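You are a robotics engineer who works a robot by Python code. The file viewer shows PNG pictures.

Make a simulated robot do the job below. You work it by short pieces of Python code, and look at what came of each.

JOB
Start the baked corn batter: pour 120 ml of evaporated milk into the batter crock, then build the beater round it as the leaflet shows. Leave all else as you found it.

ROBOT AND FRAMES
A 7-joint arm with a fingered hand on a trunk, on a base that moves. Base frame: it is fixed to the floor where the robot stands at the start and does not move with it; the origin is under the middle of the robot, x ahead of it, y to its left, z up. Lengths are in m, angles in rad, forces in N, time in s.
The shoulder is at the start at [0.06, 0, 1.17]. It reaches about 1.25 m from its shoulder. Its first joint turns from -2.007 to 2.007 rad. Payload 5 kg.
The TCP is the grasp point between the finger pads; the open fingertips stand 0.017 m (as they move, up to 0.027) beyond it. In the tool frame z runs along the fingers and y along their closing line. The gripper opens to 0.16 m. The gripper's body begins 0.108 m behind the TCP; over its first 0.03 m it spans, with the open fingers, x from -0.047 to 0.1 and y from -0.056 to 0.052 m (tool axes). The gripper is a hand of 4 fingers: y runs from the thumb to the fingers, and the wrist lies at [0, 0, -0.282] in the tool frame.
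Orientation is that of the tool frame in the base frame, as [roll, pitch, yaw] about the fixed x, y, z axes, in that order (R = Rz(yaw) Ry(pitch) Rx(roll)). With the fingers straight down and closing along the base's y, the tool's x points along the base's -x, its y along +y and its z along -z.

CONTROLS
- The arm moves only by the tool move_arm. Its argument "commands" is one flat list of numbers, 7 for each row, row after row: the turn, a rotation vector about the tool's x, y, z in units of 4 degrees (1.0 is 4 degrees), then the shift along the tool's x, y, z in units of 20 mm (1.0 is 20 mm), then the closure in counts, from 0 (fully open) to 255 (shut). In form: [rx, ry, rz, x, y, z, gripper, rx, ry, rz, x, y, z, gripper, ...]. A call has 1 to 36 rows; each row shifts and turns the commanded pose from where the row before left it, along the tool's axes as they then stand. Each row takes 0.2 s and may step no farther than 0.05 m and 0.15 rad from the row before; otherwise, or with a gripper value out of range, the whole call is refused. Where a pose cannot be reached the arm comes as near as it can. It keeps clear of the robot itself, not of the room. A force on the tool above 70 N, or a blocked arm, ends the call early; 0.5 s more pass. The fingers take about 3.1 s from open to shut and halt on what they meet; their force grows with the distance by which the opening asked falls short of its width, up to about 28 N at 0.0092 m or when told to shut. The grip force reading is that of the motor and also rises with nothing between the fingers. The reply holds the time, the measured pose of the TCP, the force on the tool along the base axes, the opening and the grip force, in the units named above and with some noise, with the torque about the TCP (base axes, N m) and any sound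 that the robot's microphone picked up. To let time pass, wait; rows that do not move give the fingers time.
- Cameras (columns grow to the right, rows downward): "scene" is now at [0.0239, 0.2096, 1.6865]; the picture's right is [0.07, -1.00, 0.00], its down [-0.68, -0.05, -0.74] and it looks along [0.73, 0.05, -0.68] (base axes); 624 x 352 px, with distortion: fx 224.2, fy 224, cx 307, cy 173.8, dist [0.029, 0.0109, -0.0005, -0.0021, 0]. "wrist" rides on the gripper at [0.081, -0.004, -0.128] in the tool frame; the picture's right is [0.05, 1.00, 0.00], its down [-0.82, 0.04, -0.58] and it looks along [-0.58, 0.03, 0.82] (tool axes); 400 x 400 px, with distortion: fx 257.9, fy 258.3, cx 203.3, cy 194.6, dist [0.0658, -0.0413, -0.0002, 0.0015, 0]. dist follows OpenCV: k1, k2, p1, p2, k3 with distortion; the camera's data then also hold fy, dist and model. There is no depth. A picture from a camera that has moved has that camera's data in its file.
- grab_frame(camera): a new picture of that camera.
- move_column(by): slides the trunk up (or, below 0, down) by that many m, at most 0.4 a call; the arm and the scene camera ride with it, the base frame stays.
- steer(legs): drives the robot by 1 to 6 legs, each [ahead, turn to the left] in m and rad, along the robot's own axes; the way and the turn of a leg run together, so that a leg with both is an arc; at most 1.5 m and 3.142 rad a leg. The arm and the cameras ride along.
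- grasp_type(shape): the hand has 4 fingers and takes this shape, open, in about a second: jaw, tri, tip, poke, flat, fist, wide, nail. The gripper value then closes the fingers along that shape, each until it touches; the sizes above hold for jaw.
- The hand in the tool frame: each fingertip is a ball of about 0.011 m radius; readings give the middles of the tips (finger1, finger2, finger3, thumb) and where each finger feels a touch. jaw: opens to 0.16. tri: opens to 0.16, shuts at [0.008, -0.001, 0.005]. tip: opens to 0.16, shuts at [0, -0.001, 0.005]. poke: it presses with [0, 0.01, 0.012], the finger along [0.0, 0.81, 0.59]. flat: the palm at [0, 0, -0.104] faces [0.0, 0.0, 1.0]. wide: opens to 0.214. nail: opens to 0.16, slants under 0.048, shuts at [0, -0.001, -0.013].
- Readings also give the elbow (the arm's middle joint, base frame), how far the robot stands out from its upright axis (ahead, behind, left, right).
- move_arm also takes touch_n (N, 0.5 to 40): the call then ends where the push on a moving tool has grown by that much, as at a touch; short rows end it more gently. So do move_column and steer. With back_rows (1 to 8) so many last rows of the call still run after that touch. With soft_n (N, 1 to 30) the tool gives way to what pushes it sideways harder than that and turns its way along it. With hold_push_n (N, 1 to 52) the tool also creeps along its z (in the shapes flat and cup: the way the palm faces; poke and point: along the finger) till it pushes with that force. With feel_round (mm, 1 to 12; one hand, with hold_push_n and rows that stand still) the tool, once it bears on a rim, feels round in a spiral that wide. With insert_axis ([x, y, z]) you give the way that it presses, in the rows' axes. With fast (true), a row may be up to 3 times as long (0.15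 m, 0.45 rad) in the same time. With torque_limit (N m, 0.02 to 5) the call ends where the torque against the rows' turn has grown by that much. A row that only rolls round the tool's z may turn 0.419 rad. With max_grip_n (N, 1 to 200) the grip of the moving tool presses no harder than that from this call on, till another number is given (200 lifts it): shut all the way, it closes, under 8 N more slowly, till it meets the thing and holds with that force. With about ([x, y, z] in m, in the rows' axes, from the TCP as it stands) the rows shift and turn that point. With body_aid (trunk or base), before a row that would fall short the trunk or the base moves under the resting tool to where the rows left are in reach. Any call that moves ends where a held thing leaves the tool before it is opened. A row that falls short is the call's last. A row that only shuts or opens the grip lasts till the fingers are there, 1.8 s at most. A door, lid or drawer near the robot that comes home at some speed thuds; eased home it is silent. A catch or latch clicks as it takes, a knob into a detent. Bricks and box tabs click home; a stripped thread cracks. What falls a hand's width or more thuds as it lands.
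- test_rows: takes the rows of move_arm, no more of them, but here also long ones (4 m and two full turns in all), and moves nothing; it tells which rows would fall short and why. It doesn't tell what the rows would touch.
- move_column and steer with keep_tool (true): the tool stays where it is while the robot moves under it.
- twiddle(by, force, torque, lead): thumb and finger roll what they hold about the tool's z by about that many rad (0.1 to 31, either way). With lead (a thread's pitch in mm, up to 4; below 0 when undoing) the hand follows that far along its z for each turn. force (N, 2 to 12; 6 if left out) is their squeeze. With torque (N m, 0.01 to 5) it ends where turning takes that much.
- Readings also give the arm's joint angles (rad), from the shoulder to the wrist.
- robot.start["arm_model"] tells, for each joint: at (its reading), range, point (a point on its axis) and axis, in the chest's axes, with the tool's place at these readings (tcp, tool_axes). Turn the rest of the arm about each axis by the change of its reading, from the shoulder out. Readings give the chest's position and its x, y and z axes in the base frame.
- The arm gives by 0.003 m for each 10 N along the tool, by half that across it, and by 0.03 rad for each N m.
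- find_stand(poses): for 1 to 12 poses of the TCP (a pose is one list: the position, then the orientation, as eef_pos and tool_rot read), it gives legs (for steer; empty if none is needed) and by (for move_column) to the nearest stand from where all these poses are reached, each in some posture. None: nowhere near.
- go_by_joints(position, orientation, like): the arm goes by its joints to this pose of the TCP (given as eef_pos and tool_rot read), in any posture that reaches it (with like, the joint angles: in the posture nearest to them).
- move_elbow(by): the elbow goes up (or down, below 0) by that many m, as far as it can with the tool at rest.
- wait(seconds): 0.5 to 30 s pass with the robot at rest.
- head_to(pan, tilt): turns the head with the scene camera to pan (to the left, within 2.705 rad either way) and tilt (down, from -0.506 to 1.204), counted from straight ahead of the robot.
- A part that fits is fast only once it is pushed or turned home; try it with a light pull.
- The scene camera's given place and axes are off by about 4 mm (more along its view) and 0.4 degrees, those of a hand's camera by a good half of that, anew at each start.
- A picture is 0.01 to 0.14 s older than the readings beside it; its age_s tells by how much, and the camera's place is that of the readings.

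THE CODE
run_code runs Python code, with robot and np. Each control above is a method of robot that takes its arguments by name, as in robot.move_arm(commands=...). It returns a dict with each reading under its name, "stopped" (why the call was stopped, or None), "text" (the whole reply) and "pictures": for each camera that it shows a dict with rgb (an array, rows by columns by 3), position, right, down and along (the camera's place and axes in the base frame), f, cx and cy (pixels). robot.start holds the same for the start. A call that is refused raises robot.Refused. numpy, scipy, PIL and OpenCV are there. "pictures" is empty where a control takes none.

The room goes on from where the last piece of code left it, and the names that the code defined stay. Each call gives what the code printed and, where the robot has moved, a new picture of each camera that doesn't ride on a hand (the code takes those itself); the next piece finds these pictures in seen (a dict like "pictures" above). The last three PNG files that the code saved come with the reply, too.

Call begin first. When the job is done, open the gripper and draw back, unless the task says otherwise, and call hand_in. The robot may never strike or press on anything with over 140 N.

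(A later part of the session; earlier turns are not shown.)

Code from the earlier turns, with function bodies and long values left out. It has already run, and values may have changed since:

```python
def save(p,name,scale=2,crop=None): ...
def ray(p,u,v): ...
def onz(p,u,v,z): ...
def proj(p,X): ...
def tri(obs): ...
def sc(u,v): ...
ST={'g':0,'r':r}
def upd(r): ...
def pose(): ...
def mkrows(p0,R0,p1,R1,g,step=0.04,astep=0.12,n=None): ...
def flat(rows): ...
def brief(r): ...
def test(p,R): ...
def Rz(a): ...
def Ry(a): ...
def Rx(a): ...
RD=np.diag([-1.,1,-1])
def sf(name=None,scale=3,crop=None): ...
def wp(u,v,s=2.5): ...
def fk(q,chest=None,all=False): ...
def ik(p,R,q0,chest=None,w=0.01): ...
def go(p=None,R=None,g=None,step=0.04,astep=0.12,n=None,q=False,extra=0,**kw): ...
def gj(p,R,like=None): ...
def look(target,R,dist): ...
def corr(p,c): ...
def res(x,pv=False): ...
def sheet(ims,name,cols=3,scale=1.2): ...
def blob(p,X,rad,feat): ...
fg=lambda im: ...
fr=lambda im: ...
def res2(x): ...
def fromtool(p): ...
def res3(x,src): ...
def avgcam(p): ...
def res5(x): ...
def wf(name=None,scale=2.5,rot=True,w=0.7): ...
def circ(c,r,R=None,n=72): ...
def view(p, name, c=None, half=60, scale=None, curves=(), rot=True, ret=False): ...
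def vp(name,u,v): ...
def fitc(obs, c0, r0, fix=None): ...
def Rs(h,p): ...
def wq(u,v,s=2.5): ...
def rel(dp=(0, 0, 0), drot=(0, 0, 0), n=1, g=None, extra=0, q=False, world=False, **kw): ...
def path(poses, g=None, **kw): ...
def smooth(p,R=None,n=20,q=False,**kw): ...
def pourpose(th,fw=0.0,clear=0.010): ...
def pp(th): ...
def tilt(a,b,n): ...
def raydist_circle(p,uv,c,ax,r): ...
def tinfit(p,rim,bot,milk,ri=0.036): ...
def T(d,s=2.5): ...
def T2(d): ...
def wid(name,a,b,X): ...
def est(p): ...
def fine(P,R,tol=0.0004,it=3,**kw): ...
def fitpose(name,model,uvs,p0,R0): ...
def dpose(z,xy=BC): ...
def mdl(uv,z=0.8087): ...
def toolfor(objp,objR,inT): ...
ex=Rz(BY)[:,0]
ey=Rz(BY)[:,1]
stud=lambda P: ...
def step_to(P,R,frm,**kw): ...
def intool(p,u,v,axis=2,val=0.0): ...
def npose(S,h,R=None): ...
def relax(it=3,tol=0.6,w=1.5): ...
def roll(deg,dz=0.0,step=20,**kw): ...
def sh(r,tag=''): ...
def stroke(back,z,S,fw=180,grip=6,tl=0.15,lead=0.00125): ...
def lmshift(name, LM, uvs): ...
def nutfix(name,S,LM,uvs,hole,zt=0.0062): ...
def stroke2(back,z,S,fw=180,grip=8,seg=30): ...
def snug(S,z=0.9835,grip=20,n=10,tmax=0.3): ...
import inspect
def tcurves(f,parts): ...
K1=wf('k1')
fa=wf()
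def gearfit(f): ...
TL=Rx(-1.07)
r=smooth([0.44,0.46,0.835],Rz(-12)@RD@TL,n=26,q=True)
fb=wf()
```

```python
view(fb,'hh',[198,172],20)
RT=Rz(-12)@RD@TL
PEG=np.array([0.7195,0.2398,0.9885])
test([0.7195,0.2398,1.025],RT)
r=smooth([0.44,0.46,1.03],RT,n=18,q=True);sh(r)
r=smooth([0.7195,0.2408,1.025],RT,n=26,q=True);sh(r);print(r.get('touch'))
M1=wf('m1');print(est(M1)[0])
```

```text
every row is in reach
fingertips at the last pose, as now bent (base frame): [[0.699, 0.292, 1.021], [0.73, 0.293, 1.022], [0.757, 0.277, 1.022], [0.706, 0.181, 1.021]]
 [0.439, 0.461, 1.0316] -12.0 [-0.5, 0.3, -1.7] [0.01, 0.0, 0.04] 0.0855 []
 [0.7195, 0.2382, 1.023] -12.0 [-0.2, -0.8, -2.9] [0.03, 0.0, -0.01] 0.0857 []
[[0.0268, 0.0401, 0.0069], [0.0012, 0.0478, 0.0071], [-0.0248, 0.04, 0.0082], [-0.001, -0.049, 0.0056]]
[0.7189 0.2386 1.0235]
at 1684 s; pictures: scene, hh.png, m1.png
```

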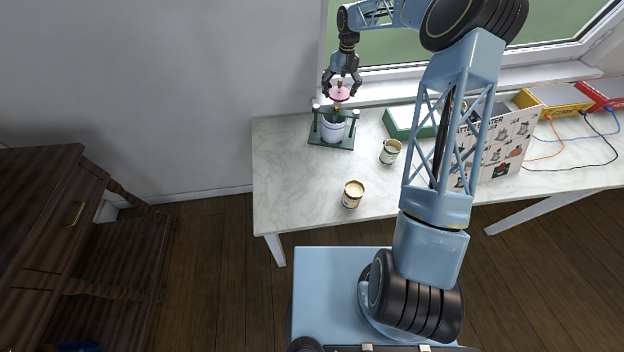

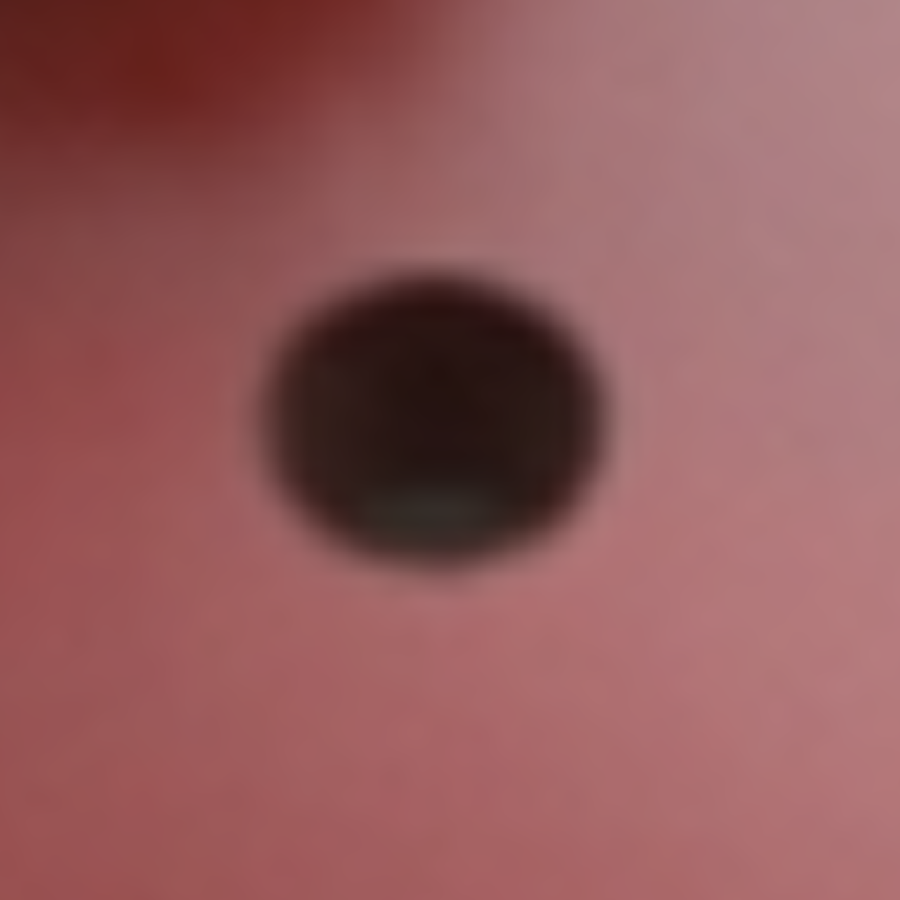

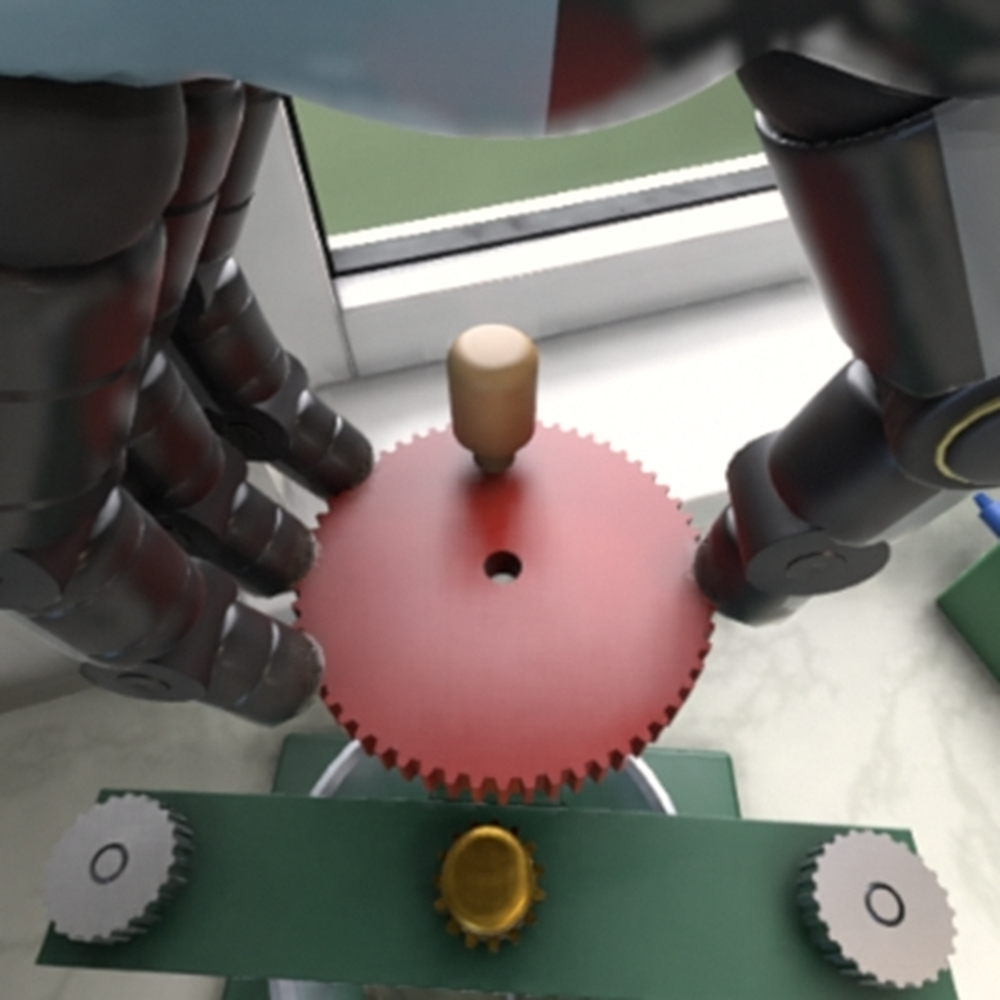

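```python
hT=intool(*vp('hh',434,421),2,0.0063);print(hT)
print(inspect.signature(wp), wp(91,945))
def W(f,u,v,z): return onz(f,*wp(u,v),z)
LK=[W(K1,91,945,0.9787),W(K1,83,858,0.9655),W(K1,911,907,0.9655)]
LMm=[W(M1,108,863,0.9787),W(M1,101,789,0.9655),W(M1,909,828,0.9655)]
print(np.array(LK),np.array(LMm)-np.array(LK))
sl,sr,pc=W(M1,108,863,0.9787),W(M1,884,904,0.9787),W(M1,490,876,0.986)
print(sl,sr,(sl+sr)/2,pc,np.linalg.norm(sl-sr))
d=np.mean(np.array(LMm)-np.array(LK),0);PEGm=PEG+d;print(PEGm,(PEGm-(sl+sr)/2)[:2]@ex[:2],(PEGm-(sl+sr)/2)[:2]@ey[:2])
tp,tR=est(M1);print('hole now',tp+tR@hT)
view(M1,'mesh',[200,72],40)
```

```text
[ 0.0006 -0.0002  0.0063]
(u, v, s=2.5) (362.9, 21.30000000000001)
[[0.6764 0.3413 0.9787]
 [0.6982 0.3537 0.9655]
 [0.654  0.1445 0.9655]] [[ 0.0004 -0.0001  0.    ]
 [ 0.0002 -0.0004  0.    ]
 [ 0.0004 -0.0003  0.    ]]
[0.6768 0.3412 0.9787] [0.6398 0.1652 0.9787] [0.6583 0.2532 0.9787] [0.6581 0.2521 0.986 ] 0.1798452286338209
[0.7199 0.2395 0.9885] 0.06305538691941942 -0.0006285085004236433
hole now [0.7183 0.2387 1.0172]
at 1684 s; pictures: mesh.png
```

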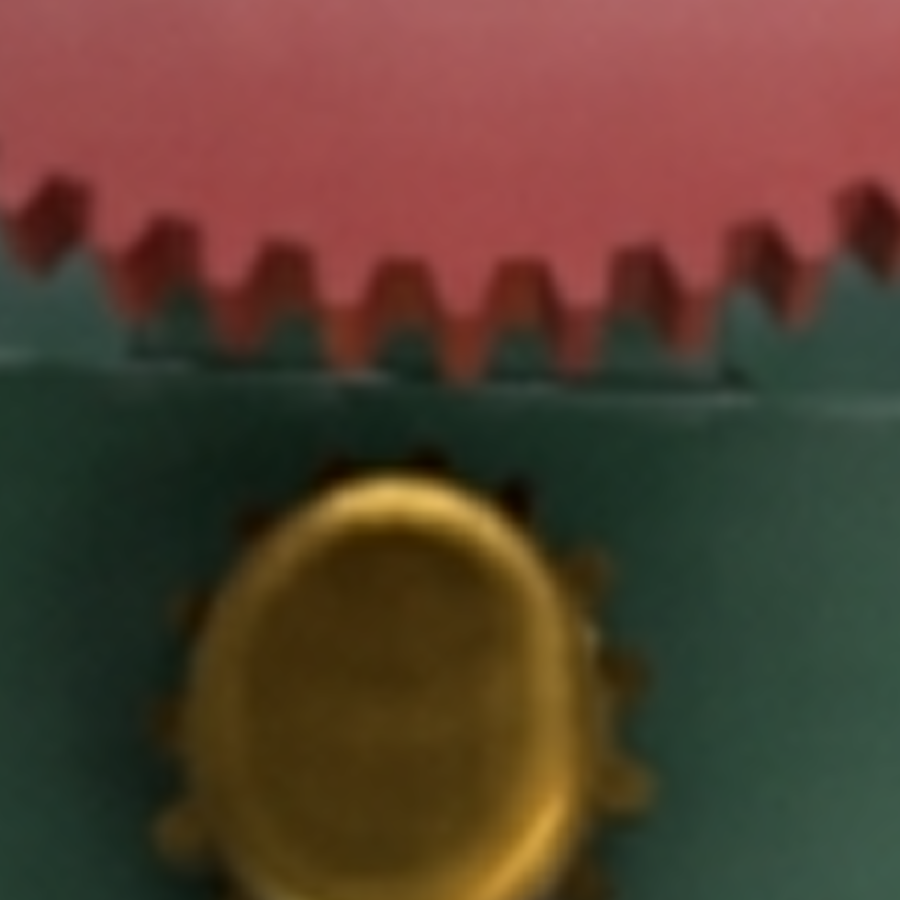

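```python
hB=np.array([hT[0],hT[1],0.018])
PEGm=np.array([0.7199,0.2397,0.9885])
step_to(PEGm-RT@hB+[0,0,0.003],RT,M1,touch_n=2)
M2=wf('m2');tp,tR=est(M2);print(tp,'hole',tp+tR@hB,ST['r']['mean force'])
view(M2,'m2c',[200,110],100,curves=[circ(sl,0.004),circ(sr,0.004),circ(pc,0.0095),PEGm[None]])
```

```text
step [  1.5307   0.8252 -13.9676] [-0.1211 -0.3856 -0.0217]
[0.7219 0.2389 1.0091] hole [0.7214 0.2391 0.9911] [0.08, -0.31, -2.54]
at 1686 s; pictures: scene, m2.png, m2c.png
```

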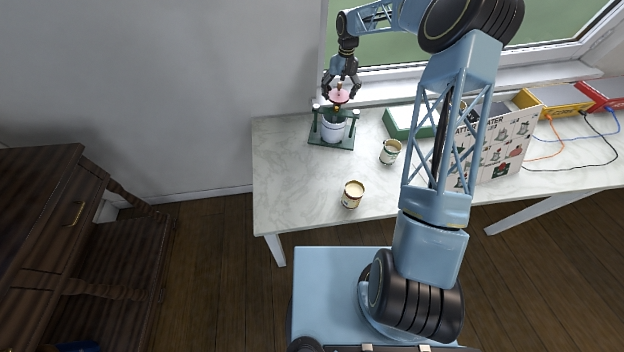

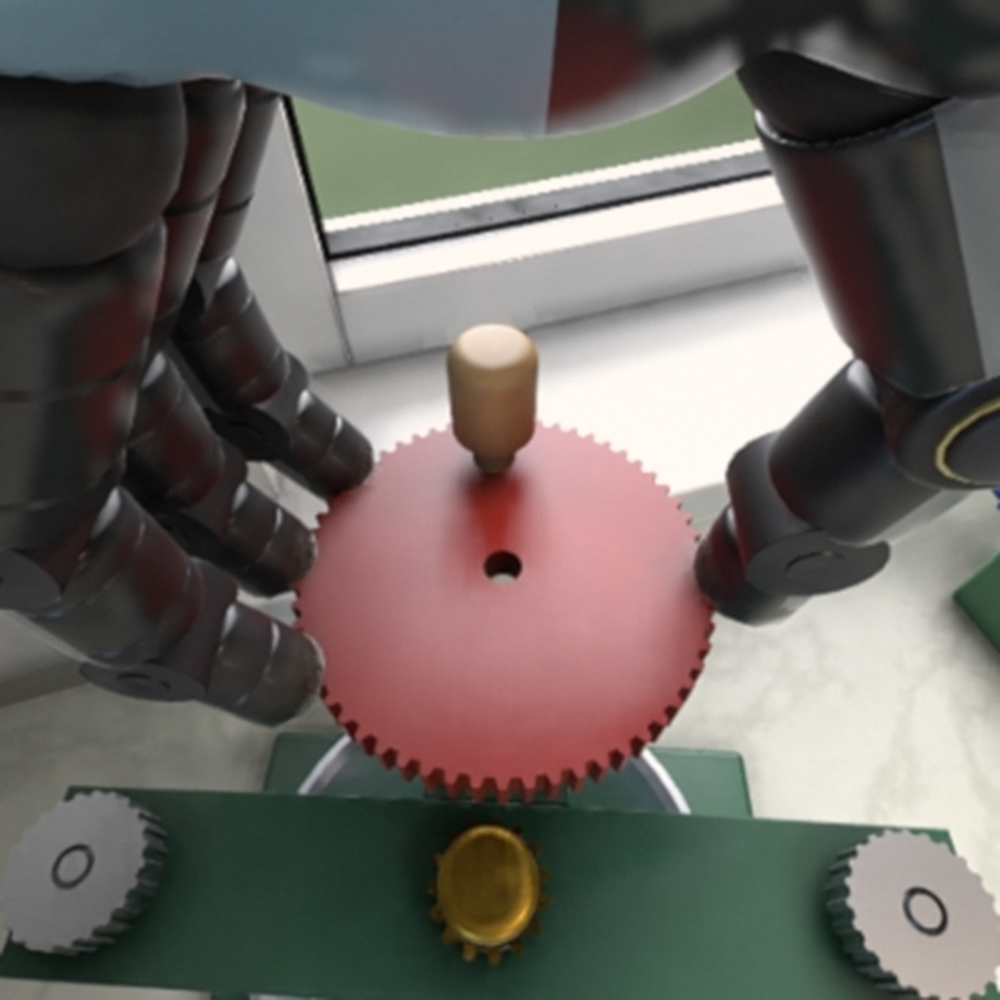

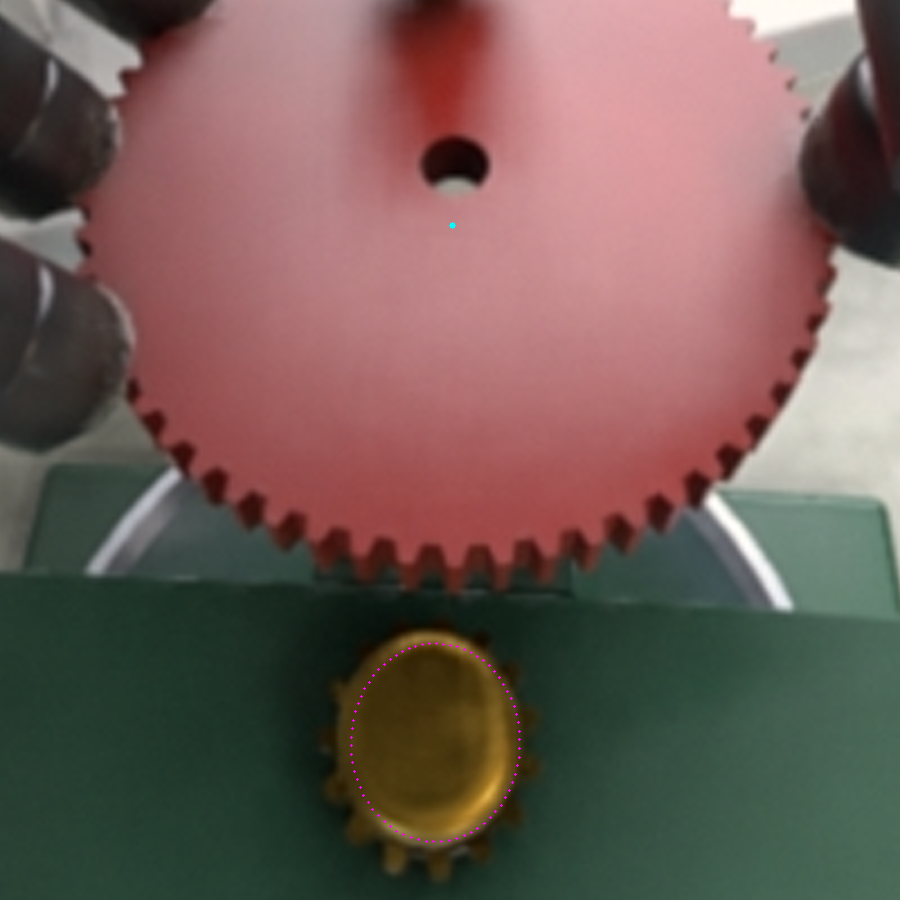

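```python
L2=[W(M2,73,866,0.9787)-sl,W(M2,925,911,0.9787)-sr,W(M2,69,786,0.9655)-LMm[1],W(M2,947,829,0.9655)-LMm[2]];print(np.array(L2)*1000)
d=np.mean(L2,0)
err=(PEGm+d)-(tp+tR@hB);print(err*1000)
rel([err[0],err[1],0],world=True,q=True,n=2)
r0=upd(robot.wait(seconds=1));print(r0['mean force'],r0['eef_pos'])
r=rel([0,0,0.013],[0,0,0],n=13,touch_n=1.8)
M3=wf('m3',w=1);tp,tR=est(M3);print(tp,'hole',tp+tR@hB,ST['r']['mean force'],ST['r']['moment'])
view(M3,'m3c',[200,110],100)
```

```text
[[ 0.6979 -0.1429  0.    ]
 [ 0.8556 -0.055   0.    ]
 [ 0.8357  0.1992  0.    ]
 [ 0.7302 -0.0019  0.    ]]
[-0.716   0.5822 -2.6399]
[-0.3, -0.2, -2.35] [0.7209, 0.2401, 1.0094]
time=1690.3 | eef_pos=[0.7205, 0.2395, 0.9964] | tool_rot=[3.123, 0.005, 2.932] | wrist_force=[-1.4, -0.4, -2.0] | moment=[-0.03, 0.02, -0.04] | gripper_width=0.0856 | gripper_force=14.8 | joint angles=[0.251, 0.869, 0.545, 1.318, -0.449, 1.066, -1.026] | STOP: None
    ['touch: [[0.0266, 0.0402, 0.0062], [0.0012, 0.0475, 0.0065], [-0.0248, 0.0402, 0.0081], [-0.0014, -0.0504, 0.0063]]', "joints allow a turn about the tool's z of: [4.887, -2.269]"]
[0.7201 0.2396 0.9963] hole [0.7196 0.2398 0.9783] [-0.61, -0.13, -2.68] [0.0, 0.02, -0.02]
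at 1691 s; pictures: scene, m3.png, m3c.png
```

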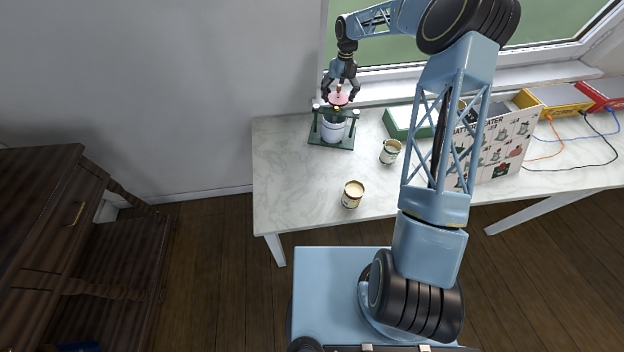

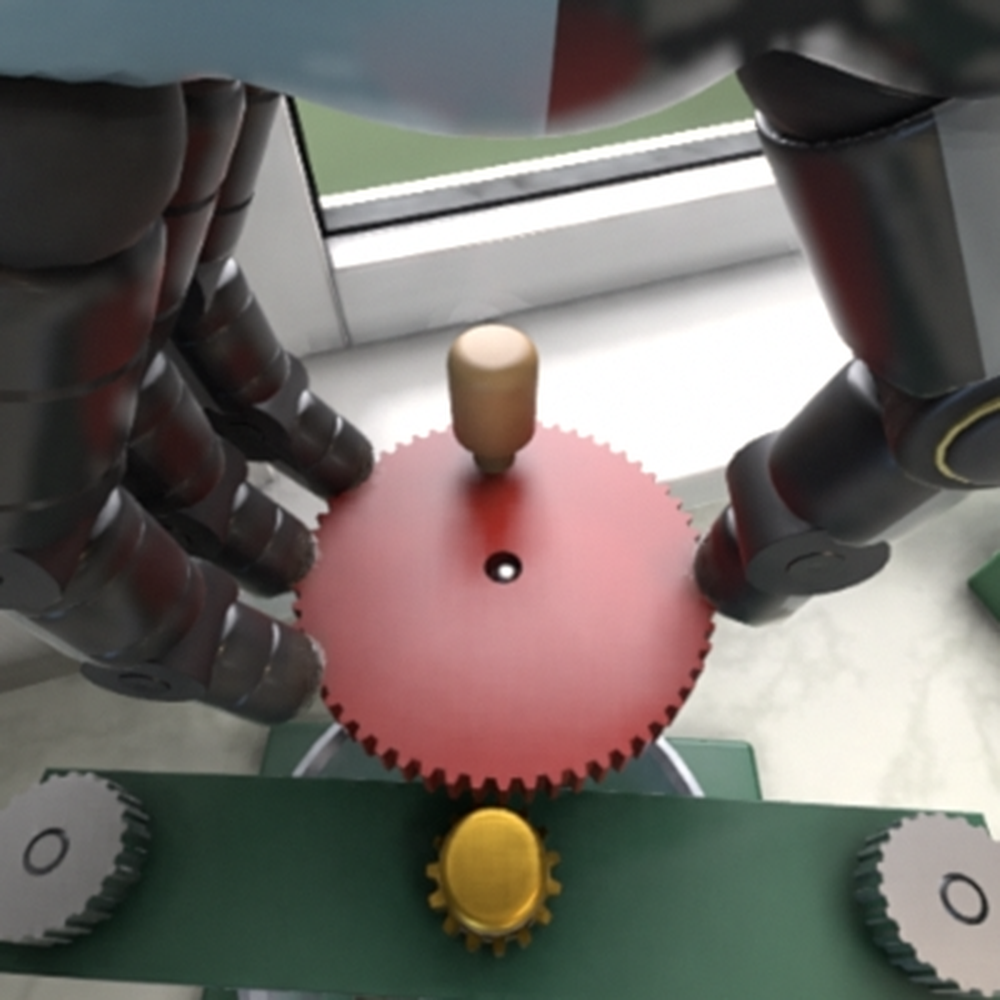

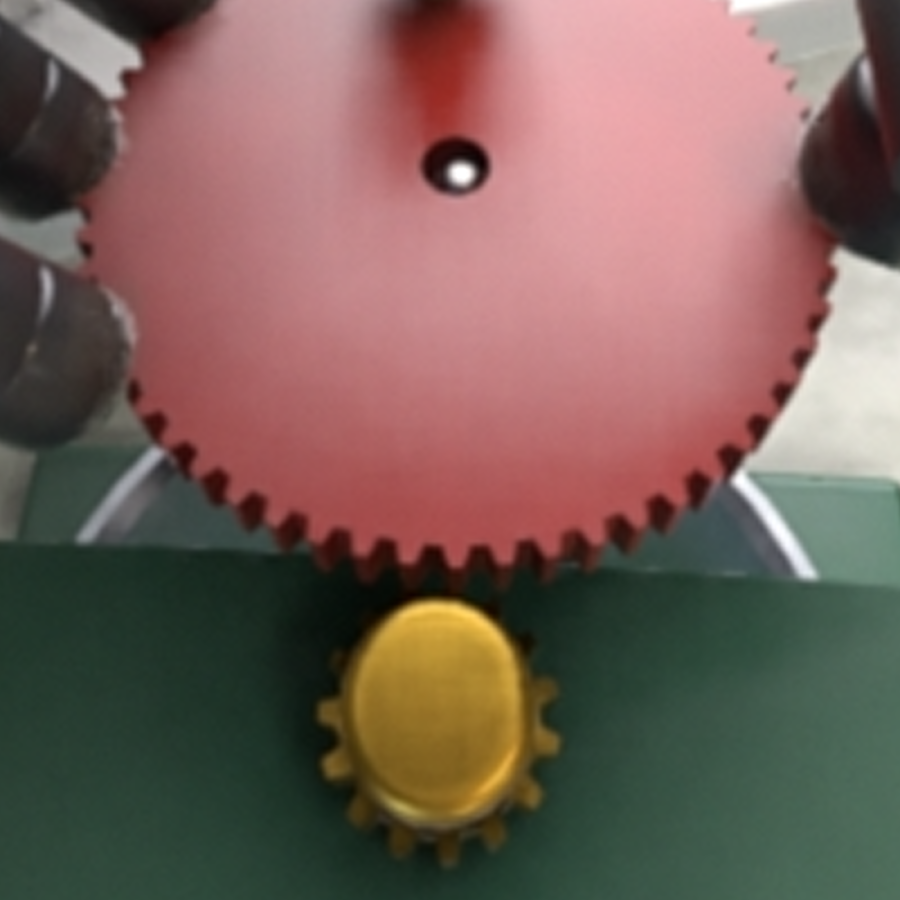

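```python
r=rel([0,0,0.016],n=20,touch_n=2.0)
M4=wf('m4',w=1);tp,tR=est(M4);print(tp,'hole',tp+tR@hB,ST['r']['mean force'],ST['r']['moment'])
view(M4,'m4c',[200,110],100)
```

```text
time=1695.3 | eef_pos=[0.7213, 0.2417, 0.9846] | tool_rot=[3.123, 0.005, 2.932] | wrist_force=[-0.7, -0.8, -2.2] | moment=[-0.02, 0.01, 0.0] | gripper_width=0.0857 | gripper_force=14.7 | joint angles=[0.248, 0.88, 0.538, 1.325, -0.454, 1.049, -1.023] | STOP: stopped in row 18: the force on the tool changed by as much as was asked; the commanded pose now lies on the row's line, as far along as the tool got
    ['touch: [[0.0271, 0.0406, 0.0074], [0.0013, 0.0479, 0.0074], [-0.0244, 0.0398, 0.0078], [-0.0012, -0.0492, 0.0074]]', "joints allow a turn about the tool's z of: [4.887, -2.269]", "stopped in row 18: the force on the tool changed by as much as was asked; the commanded pose now lies on the row's line, as far along as the tool got"]
[0.7206 0.2402 0.9844] hole [0.7201 0.2404 0.9664] [-0.37, -0.25, -1.73] [-0.06, 0.0, 0.0]
at 1696 s; pictures: scene, m4.png, m4c.png
```

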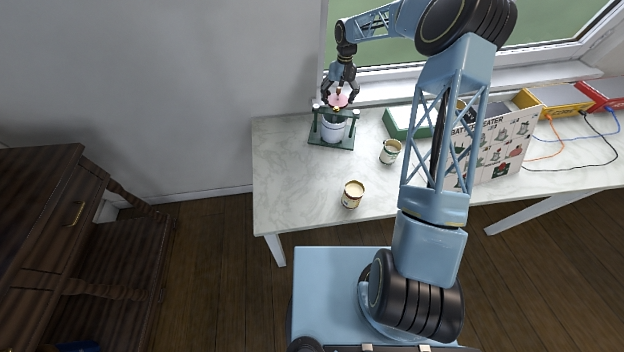

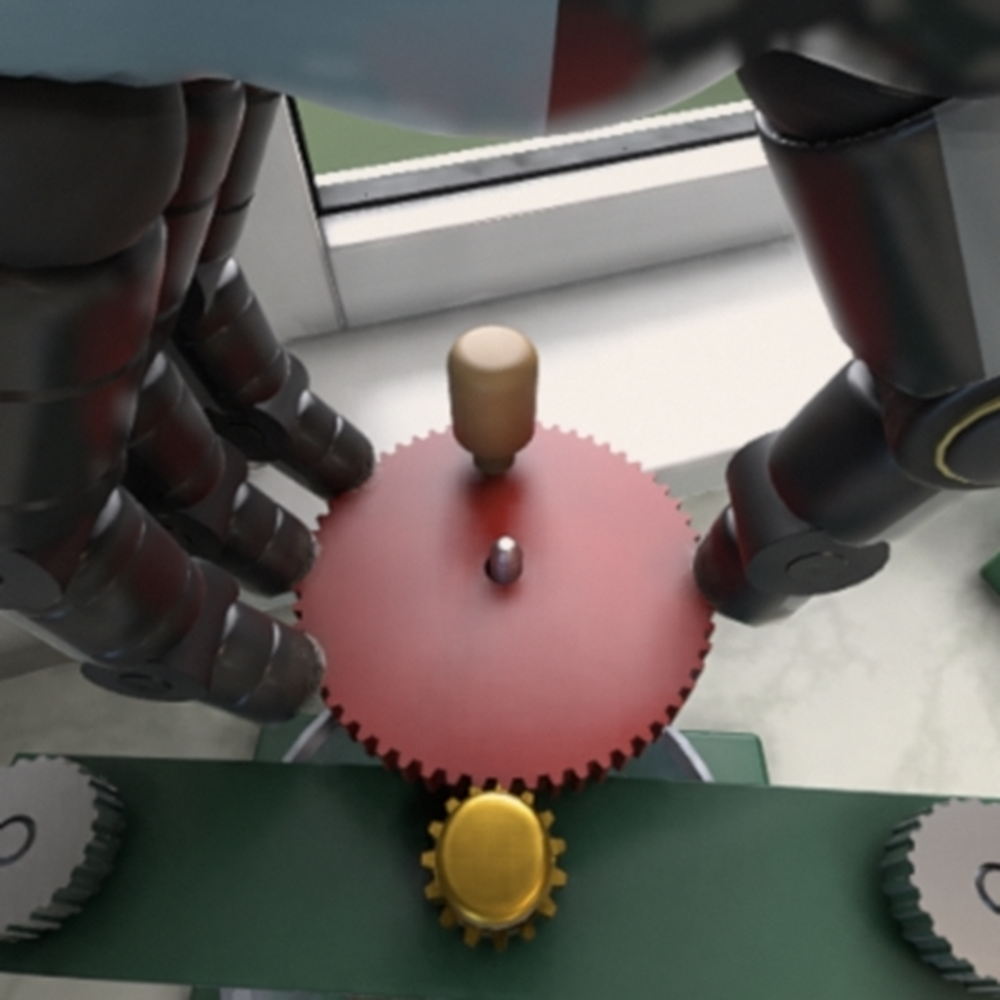

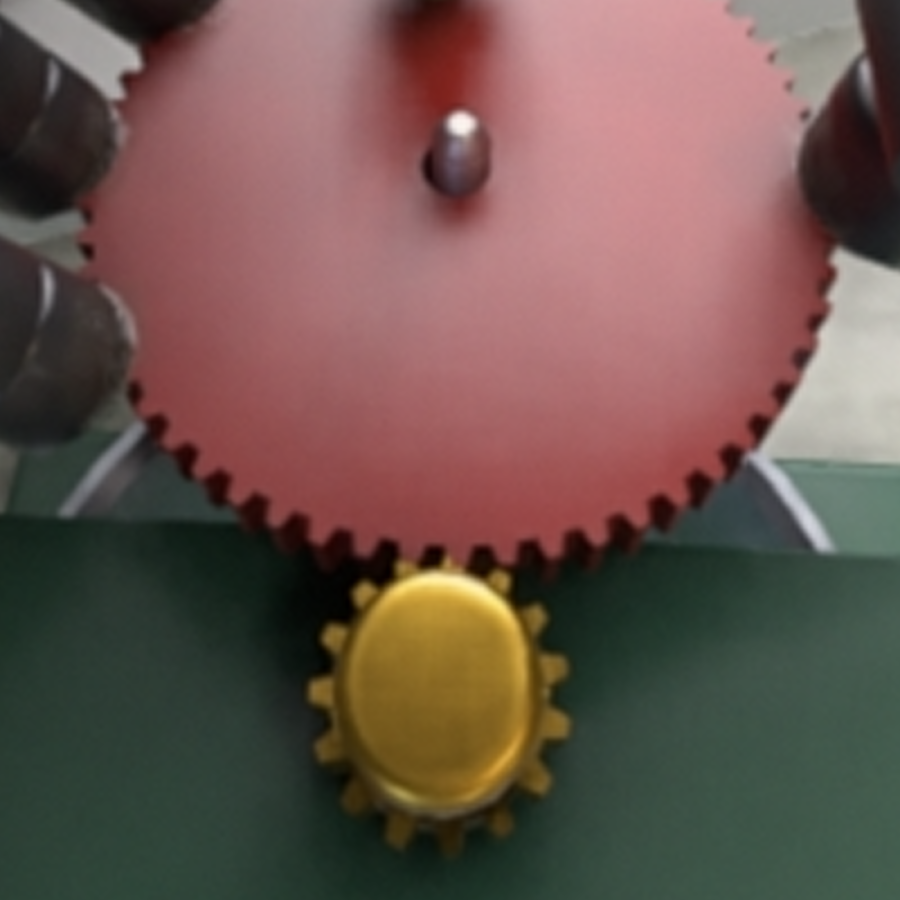

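```python
for i in range(4):
    r=rel([0,0,0.0012],n=2,q=True,extra=2);sh(r,i)
    if r['mean force'][2]>5: break
r=rel([0,0,-0.0018],n=2,q=True,extra=2);sh(r)
r=rel(g=60,extra=4,q=True);sh(r)
r=rel([0,0,-0.07],n=10,q=True);sh(r)
M5=wf('m5');tp,tR=est(M5);print(tp)
view(M5,'m5c',PEG-[0.02,0,0.01],100,curves=[circ([*PEGm[:2],0.9775],0.0505),circ([*pc[:2],0.9775],0.0133)])
```

```text
0 [0.7214, 0.2416, 0.9844] -12.0 [-0.75, -0.18, -0.22] [-0.06, -0.02, 0.01] 0.0857 []
1 [0.7207, 0.2406, 0.9855] -12.0 [-0.89, -0.23, 2.46] [-0.1, -0.06, 0.04] 0.0857 []
2 [0.7207, 0.2407, 0.9852] -12.0 [-0.4, -0.01, 4.07] [-0.14, -0.01, 0.0] 0.0857 []
3 [0.7207, 0.2407, 0.985] -12.0 [-0.91, -0.69, 6.56] [-0.15, -0.02, 0.03] 0.0857 []
 [0.7207, 0.2407, 0.9852] -12.0 [-0.76, -0.77, 4.99] [-0.18, -0.01, -0.02] 0.0857 []
 [0.7209, 0.2409, 0.9858] -12.0 [0.2, -0.15, -0.05] [0.0, -0.04, 0.04] 0.123 []
 [0.7196, 0.2396, 1.0517] -12.0 [0.8, 0.5, 0.1] [0.01, -0.03, -0.04] 0.123 []
[0.7196 0.2397 1.051 ]
at 1707 s; pictures: scene, m5.png, m5c.png
```

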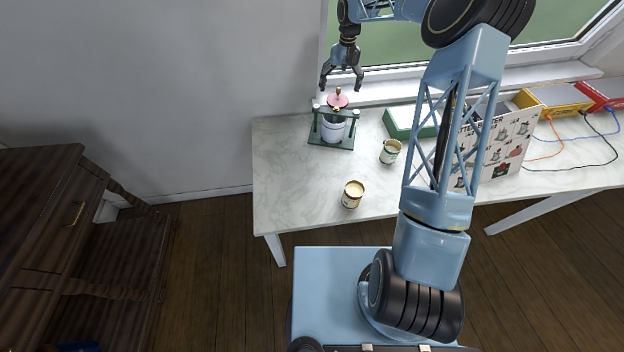

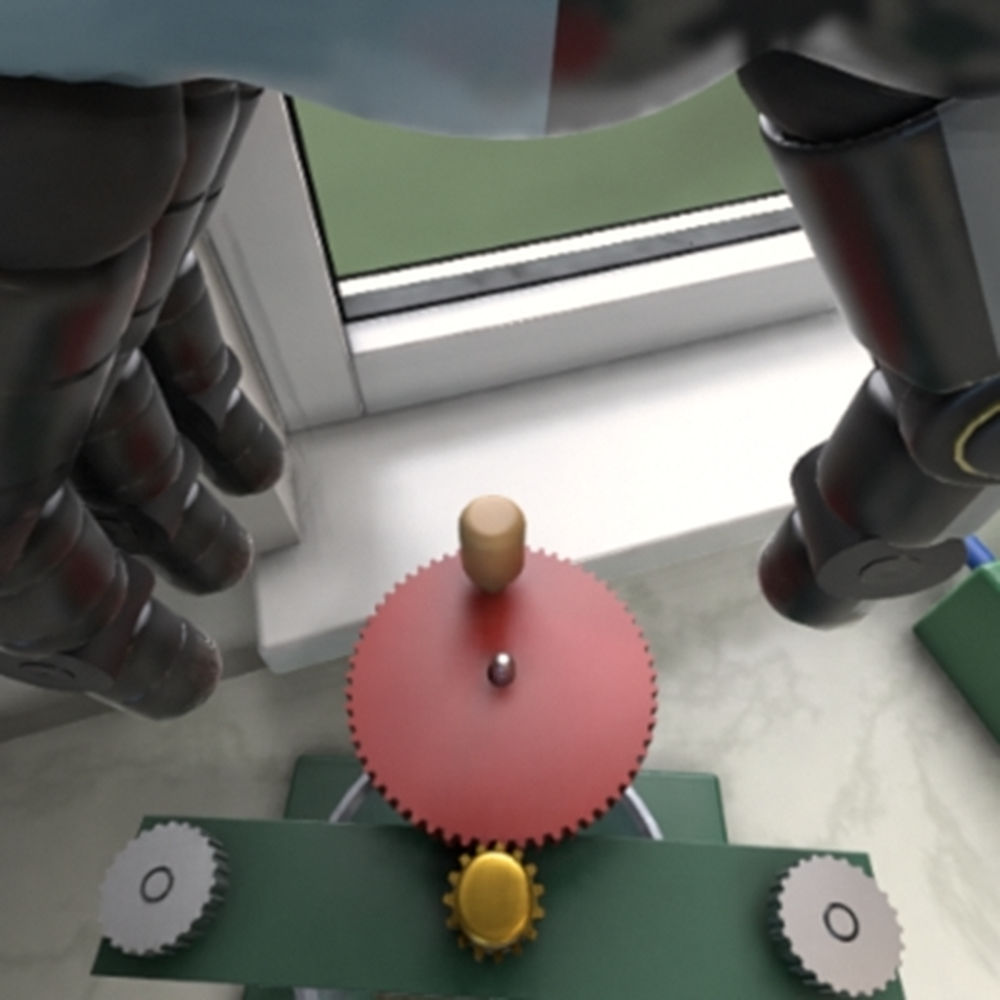

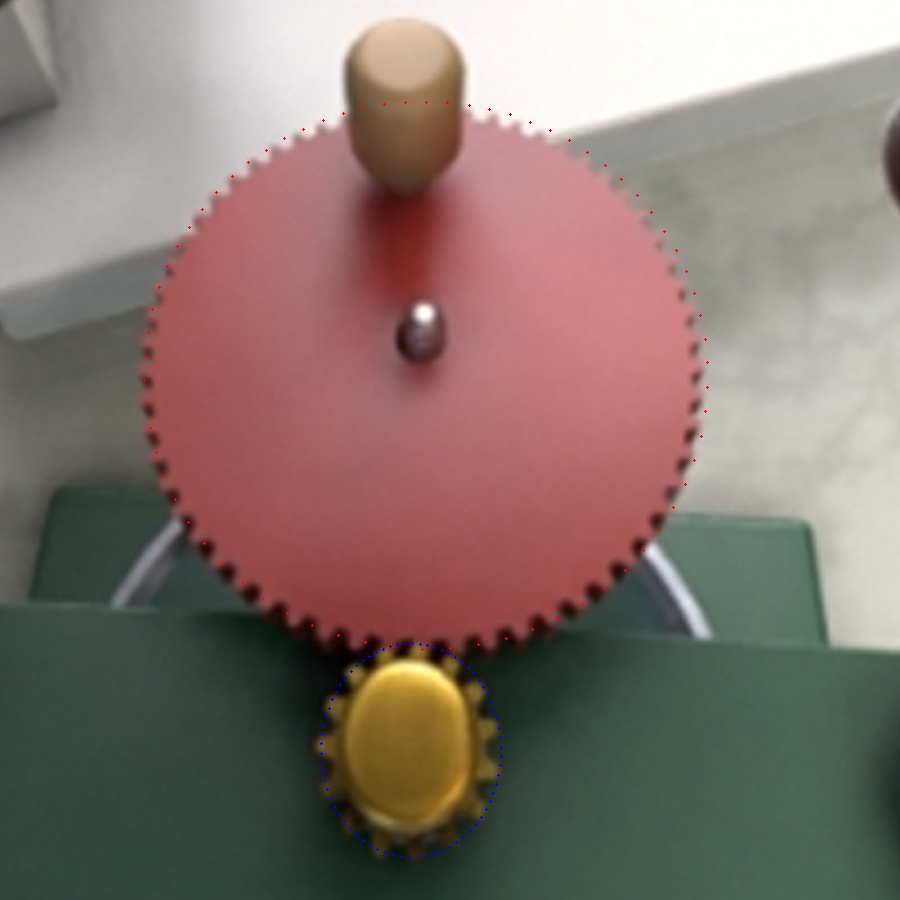

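```python
go([0.70,0.235,1.10],Rz(-12)@RD,q=True)
go([0.61,0.02,1.08],Rz(-25)@RD,q=True)
r=upd(robot.grasp_type(shape='tip'));ST['g']=0
rel(g=205,extra=4,q=True)
CAP=np.array([0.6075,-0.009,0.8134])
RC_=Rz(-25)@RD
go([0.6075,-0.009,0.94],RC_,q=True,step=0.025)
C1=wf('c1');print(ST['r']['fingertips'],ST['r']['gripper_width'])
view(C1,'c1c',CAP,25,curves=[circ(CAP,0.009),circ([*CAP[:2],0.7994],0.009)])
```

```text
[[0.03, 0.123, -0.0137], [-0.0004, 0.0255, 0.0057], [-0.0297, 0.1256, -0.0154], [0.0006, -0.0282, 0.0038]] 0.0315
at 1717 s; pictures: scene, c1.png, c1c.png
```

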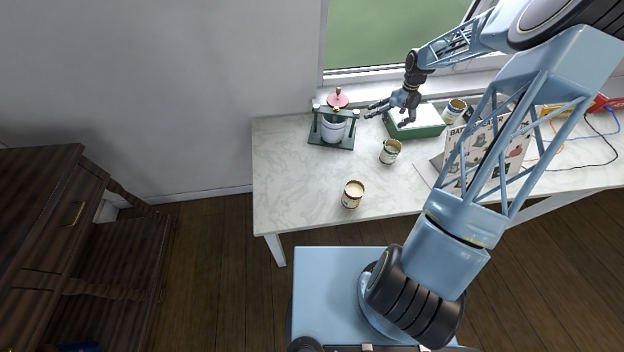

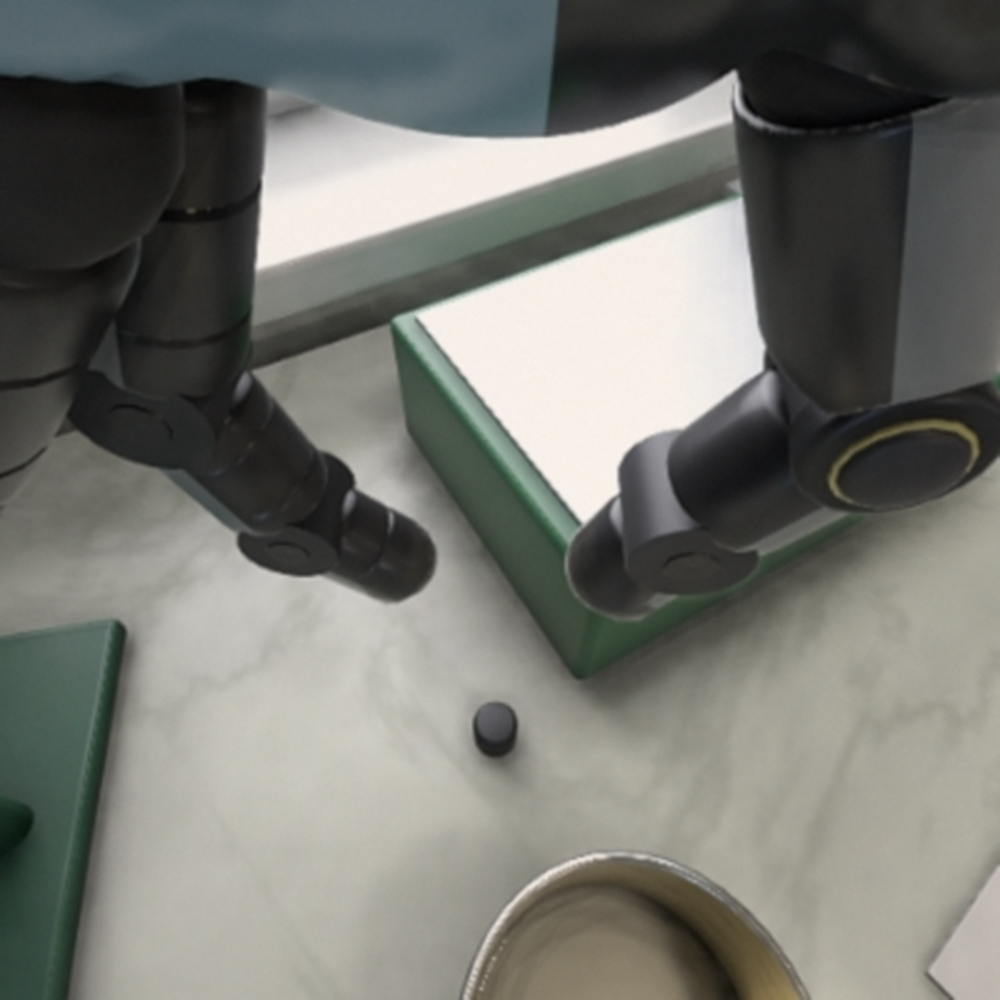

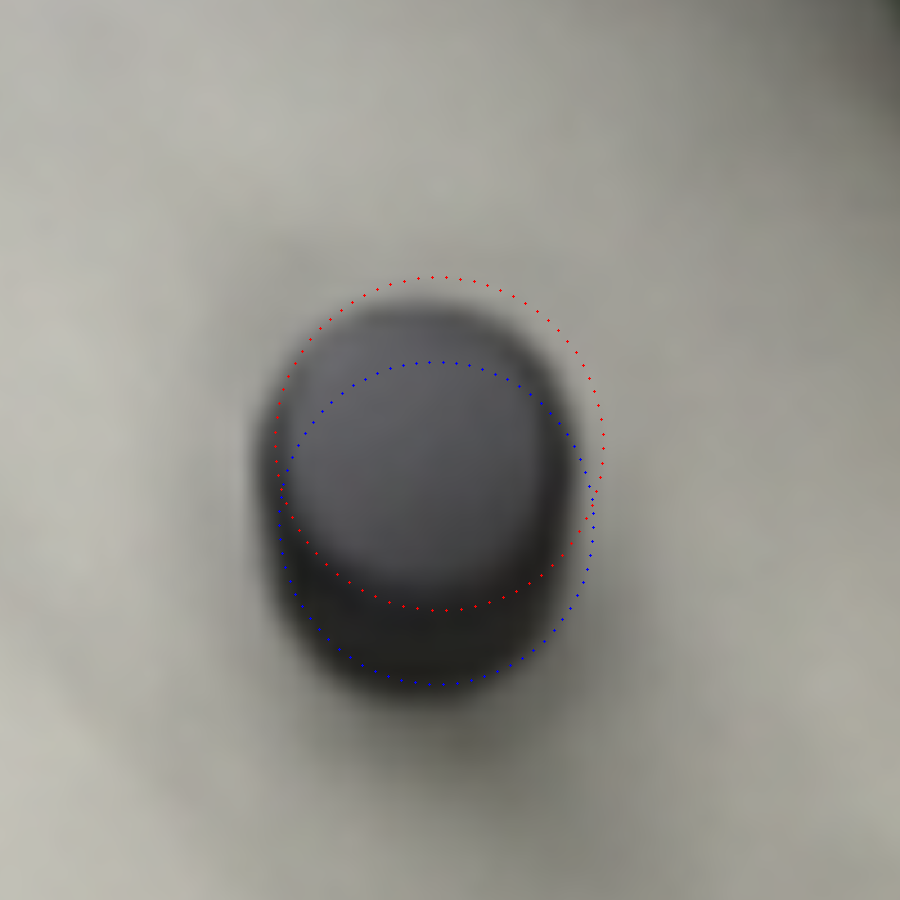

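```python
print(W(C1,583,680,0.7994),W(C1,408,432,0.7994),W(C1,855,520,0.7994))
cp=onz(*vp('c1c',418,460),0.8134);print(cp)
RC_=Rz(-38)@RD
P=cp-RC_@np.array([0,-0.001,0]);P[2]=0.92
go(P,RC_,q=True)
P[2]=0.86
go(P,RC_,q=True,n=12,touch_n=3)
C2=wf('c2');print(est(C2)[0],ST['r']['mean force'])
view(C2,'c2c',cp,25,curves=[circ(cp,0.009),circ([*cp[:2],0.7994],0.009)])
```

```text
[ 0.6138 -0.0516  0.7994] [ 0.7802 -0.026   0.7994] [ 0.6378 -0.2165  0.7994]
[ 0.6069 -0.0075  0.8134]
[ 0.6069 -0.0079  0.8597] [0.0, 0.09, 0.02]
at 1721 s; pictures: scene, c2.png, c2c.png
```

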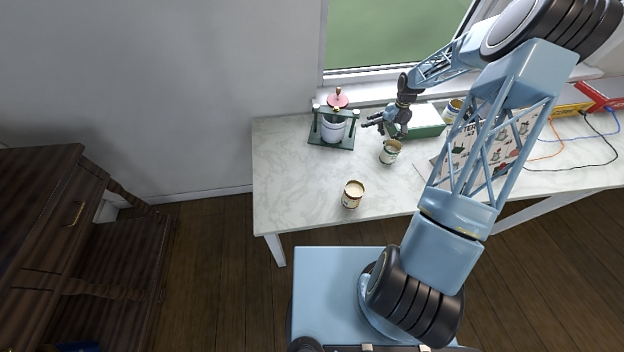

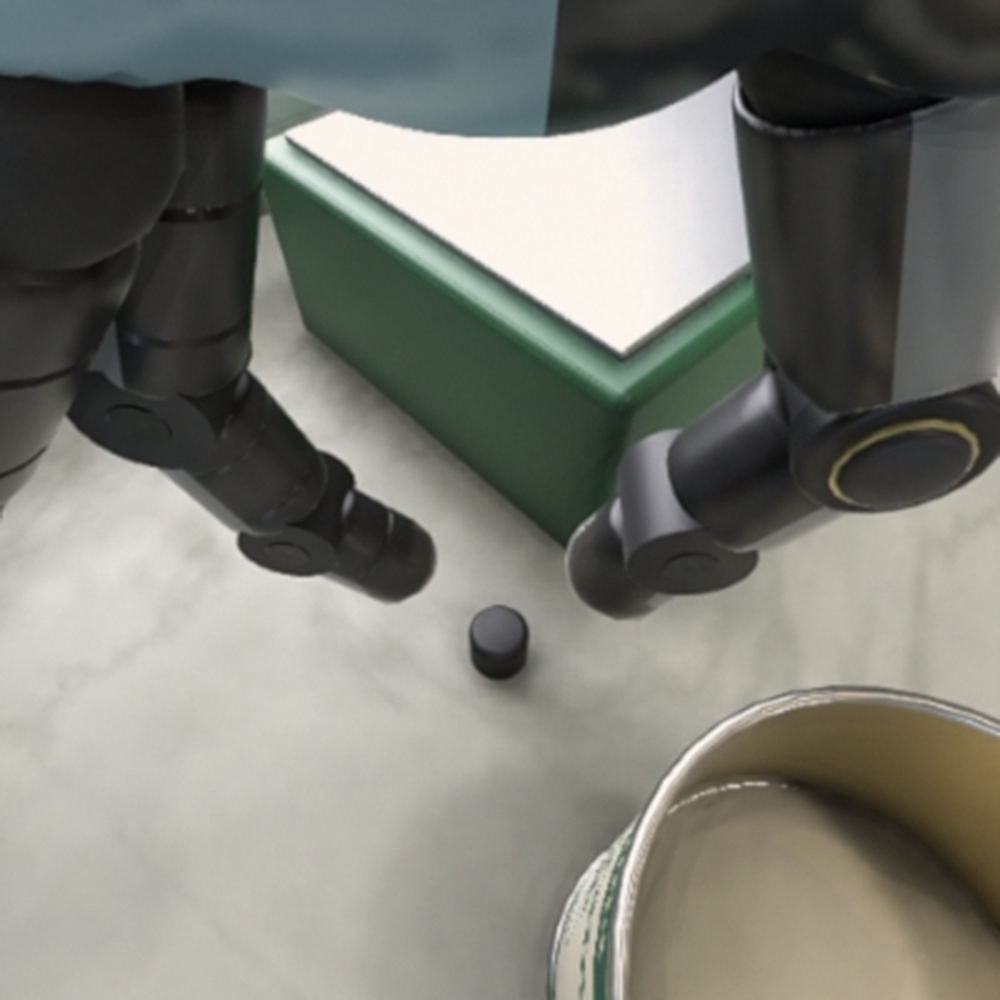

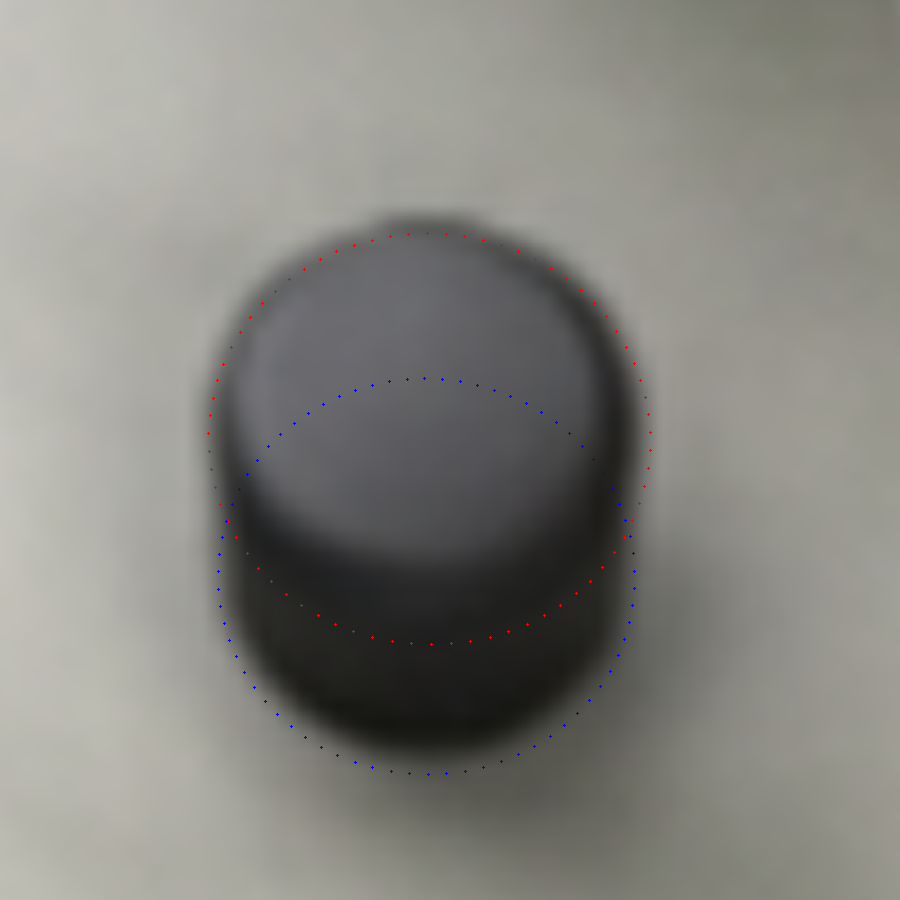

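```python
X,e=tri([vp('c1c',418,455),vp('c2c',427,415)]);print(X,e)
c=intool(*vp('c2c',427,418),2,0.8597-0.8134);print(c)
rel([c[0],c[1]+0.001,0],q=True,n=2)
r=rel([0,0,0.032],n=10,touch_n=2.5,q=True)
C3=wf('c3');tp,tR=est(C3);print(tp,ST['r']['mean force'])
view(C3,'c3c',cp,50,curves=tcurves(C3,[([0,-0.001,tp[2]-0.8134],0.009),([0,-0.001,tp[2]-0.7994],0.009)]))
```

```text
[ 0.6065 -0.0072  0.816 ] [0.0001, 0.0001]
[-0.0006  0.0005  0.0463]
[ 0.6095 -0.0065  0.8272] [-0.08, -0.15, 0.07]
at 1725 s; pictures: scene, c3.png, c3c.png
```

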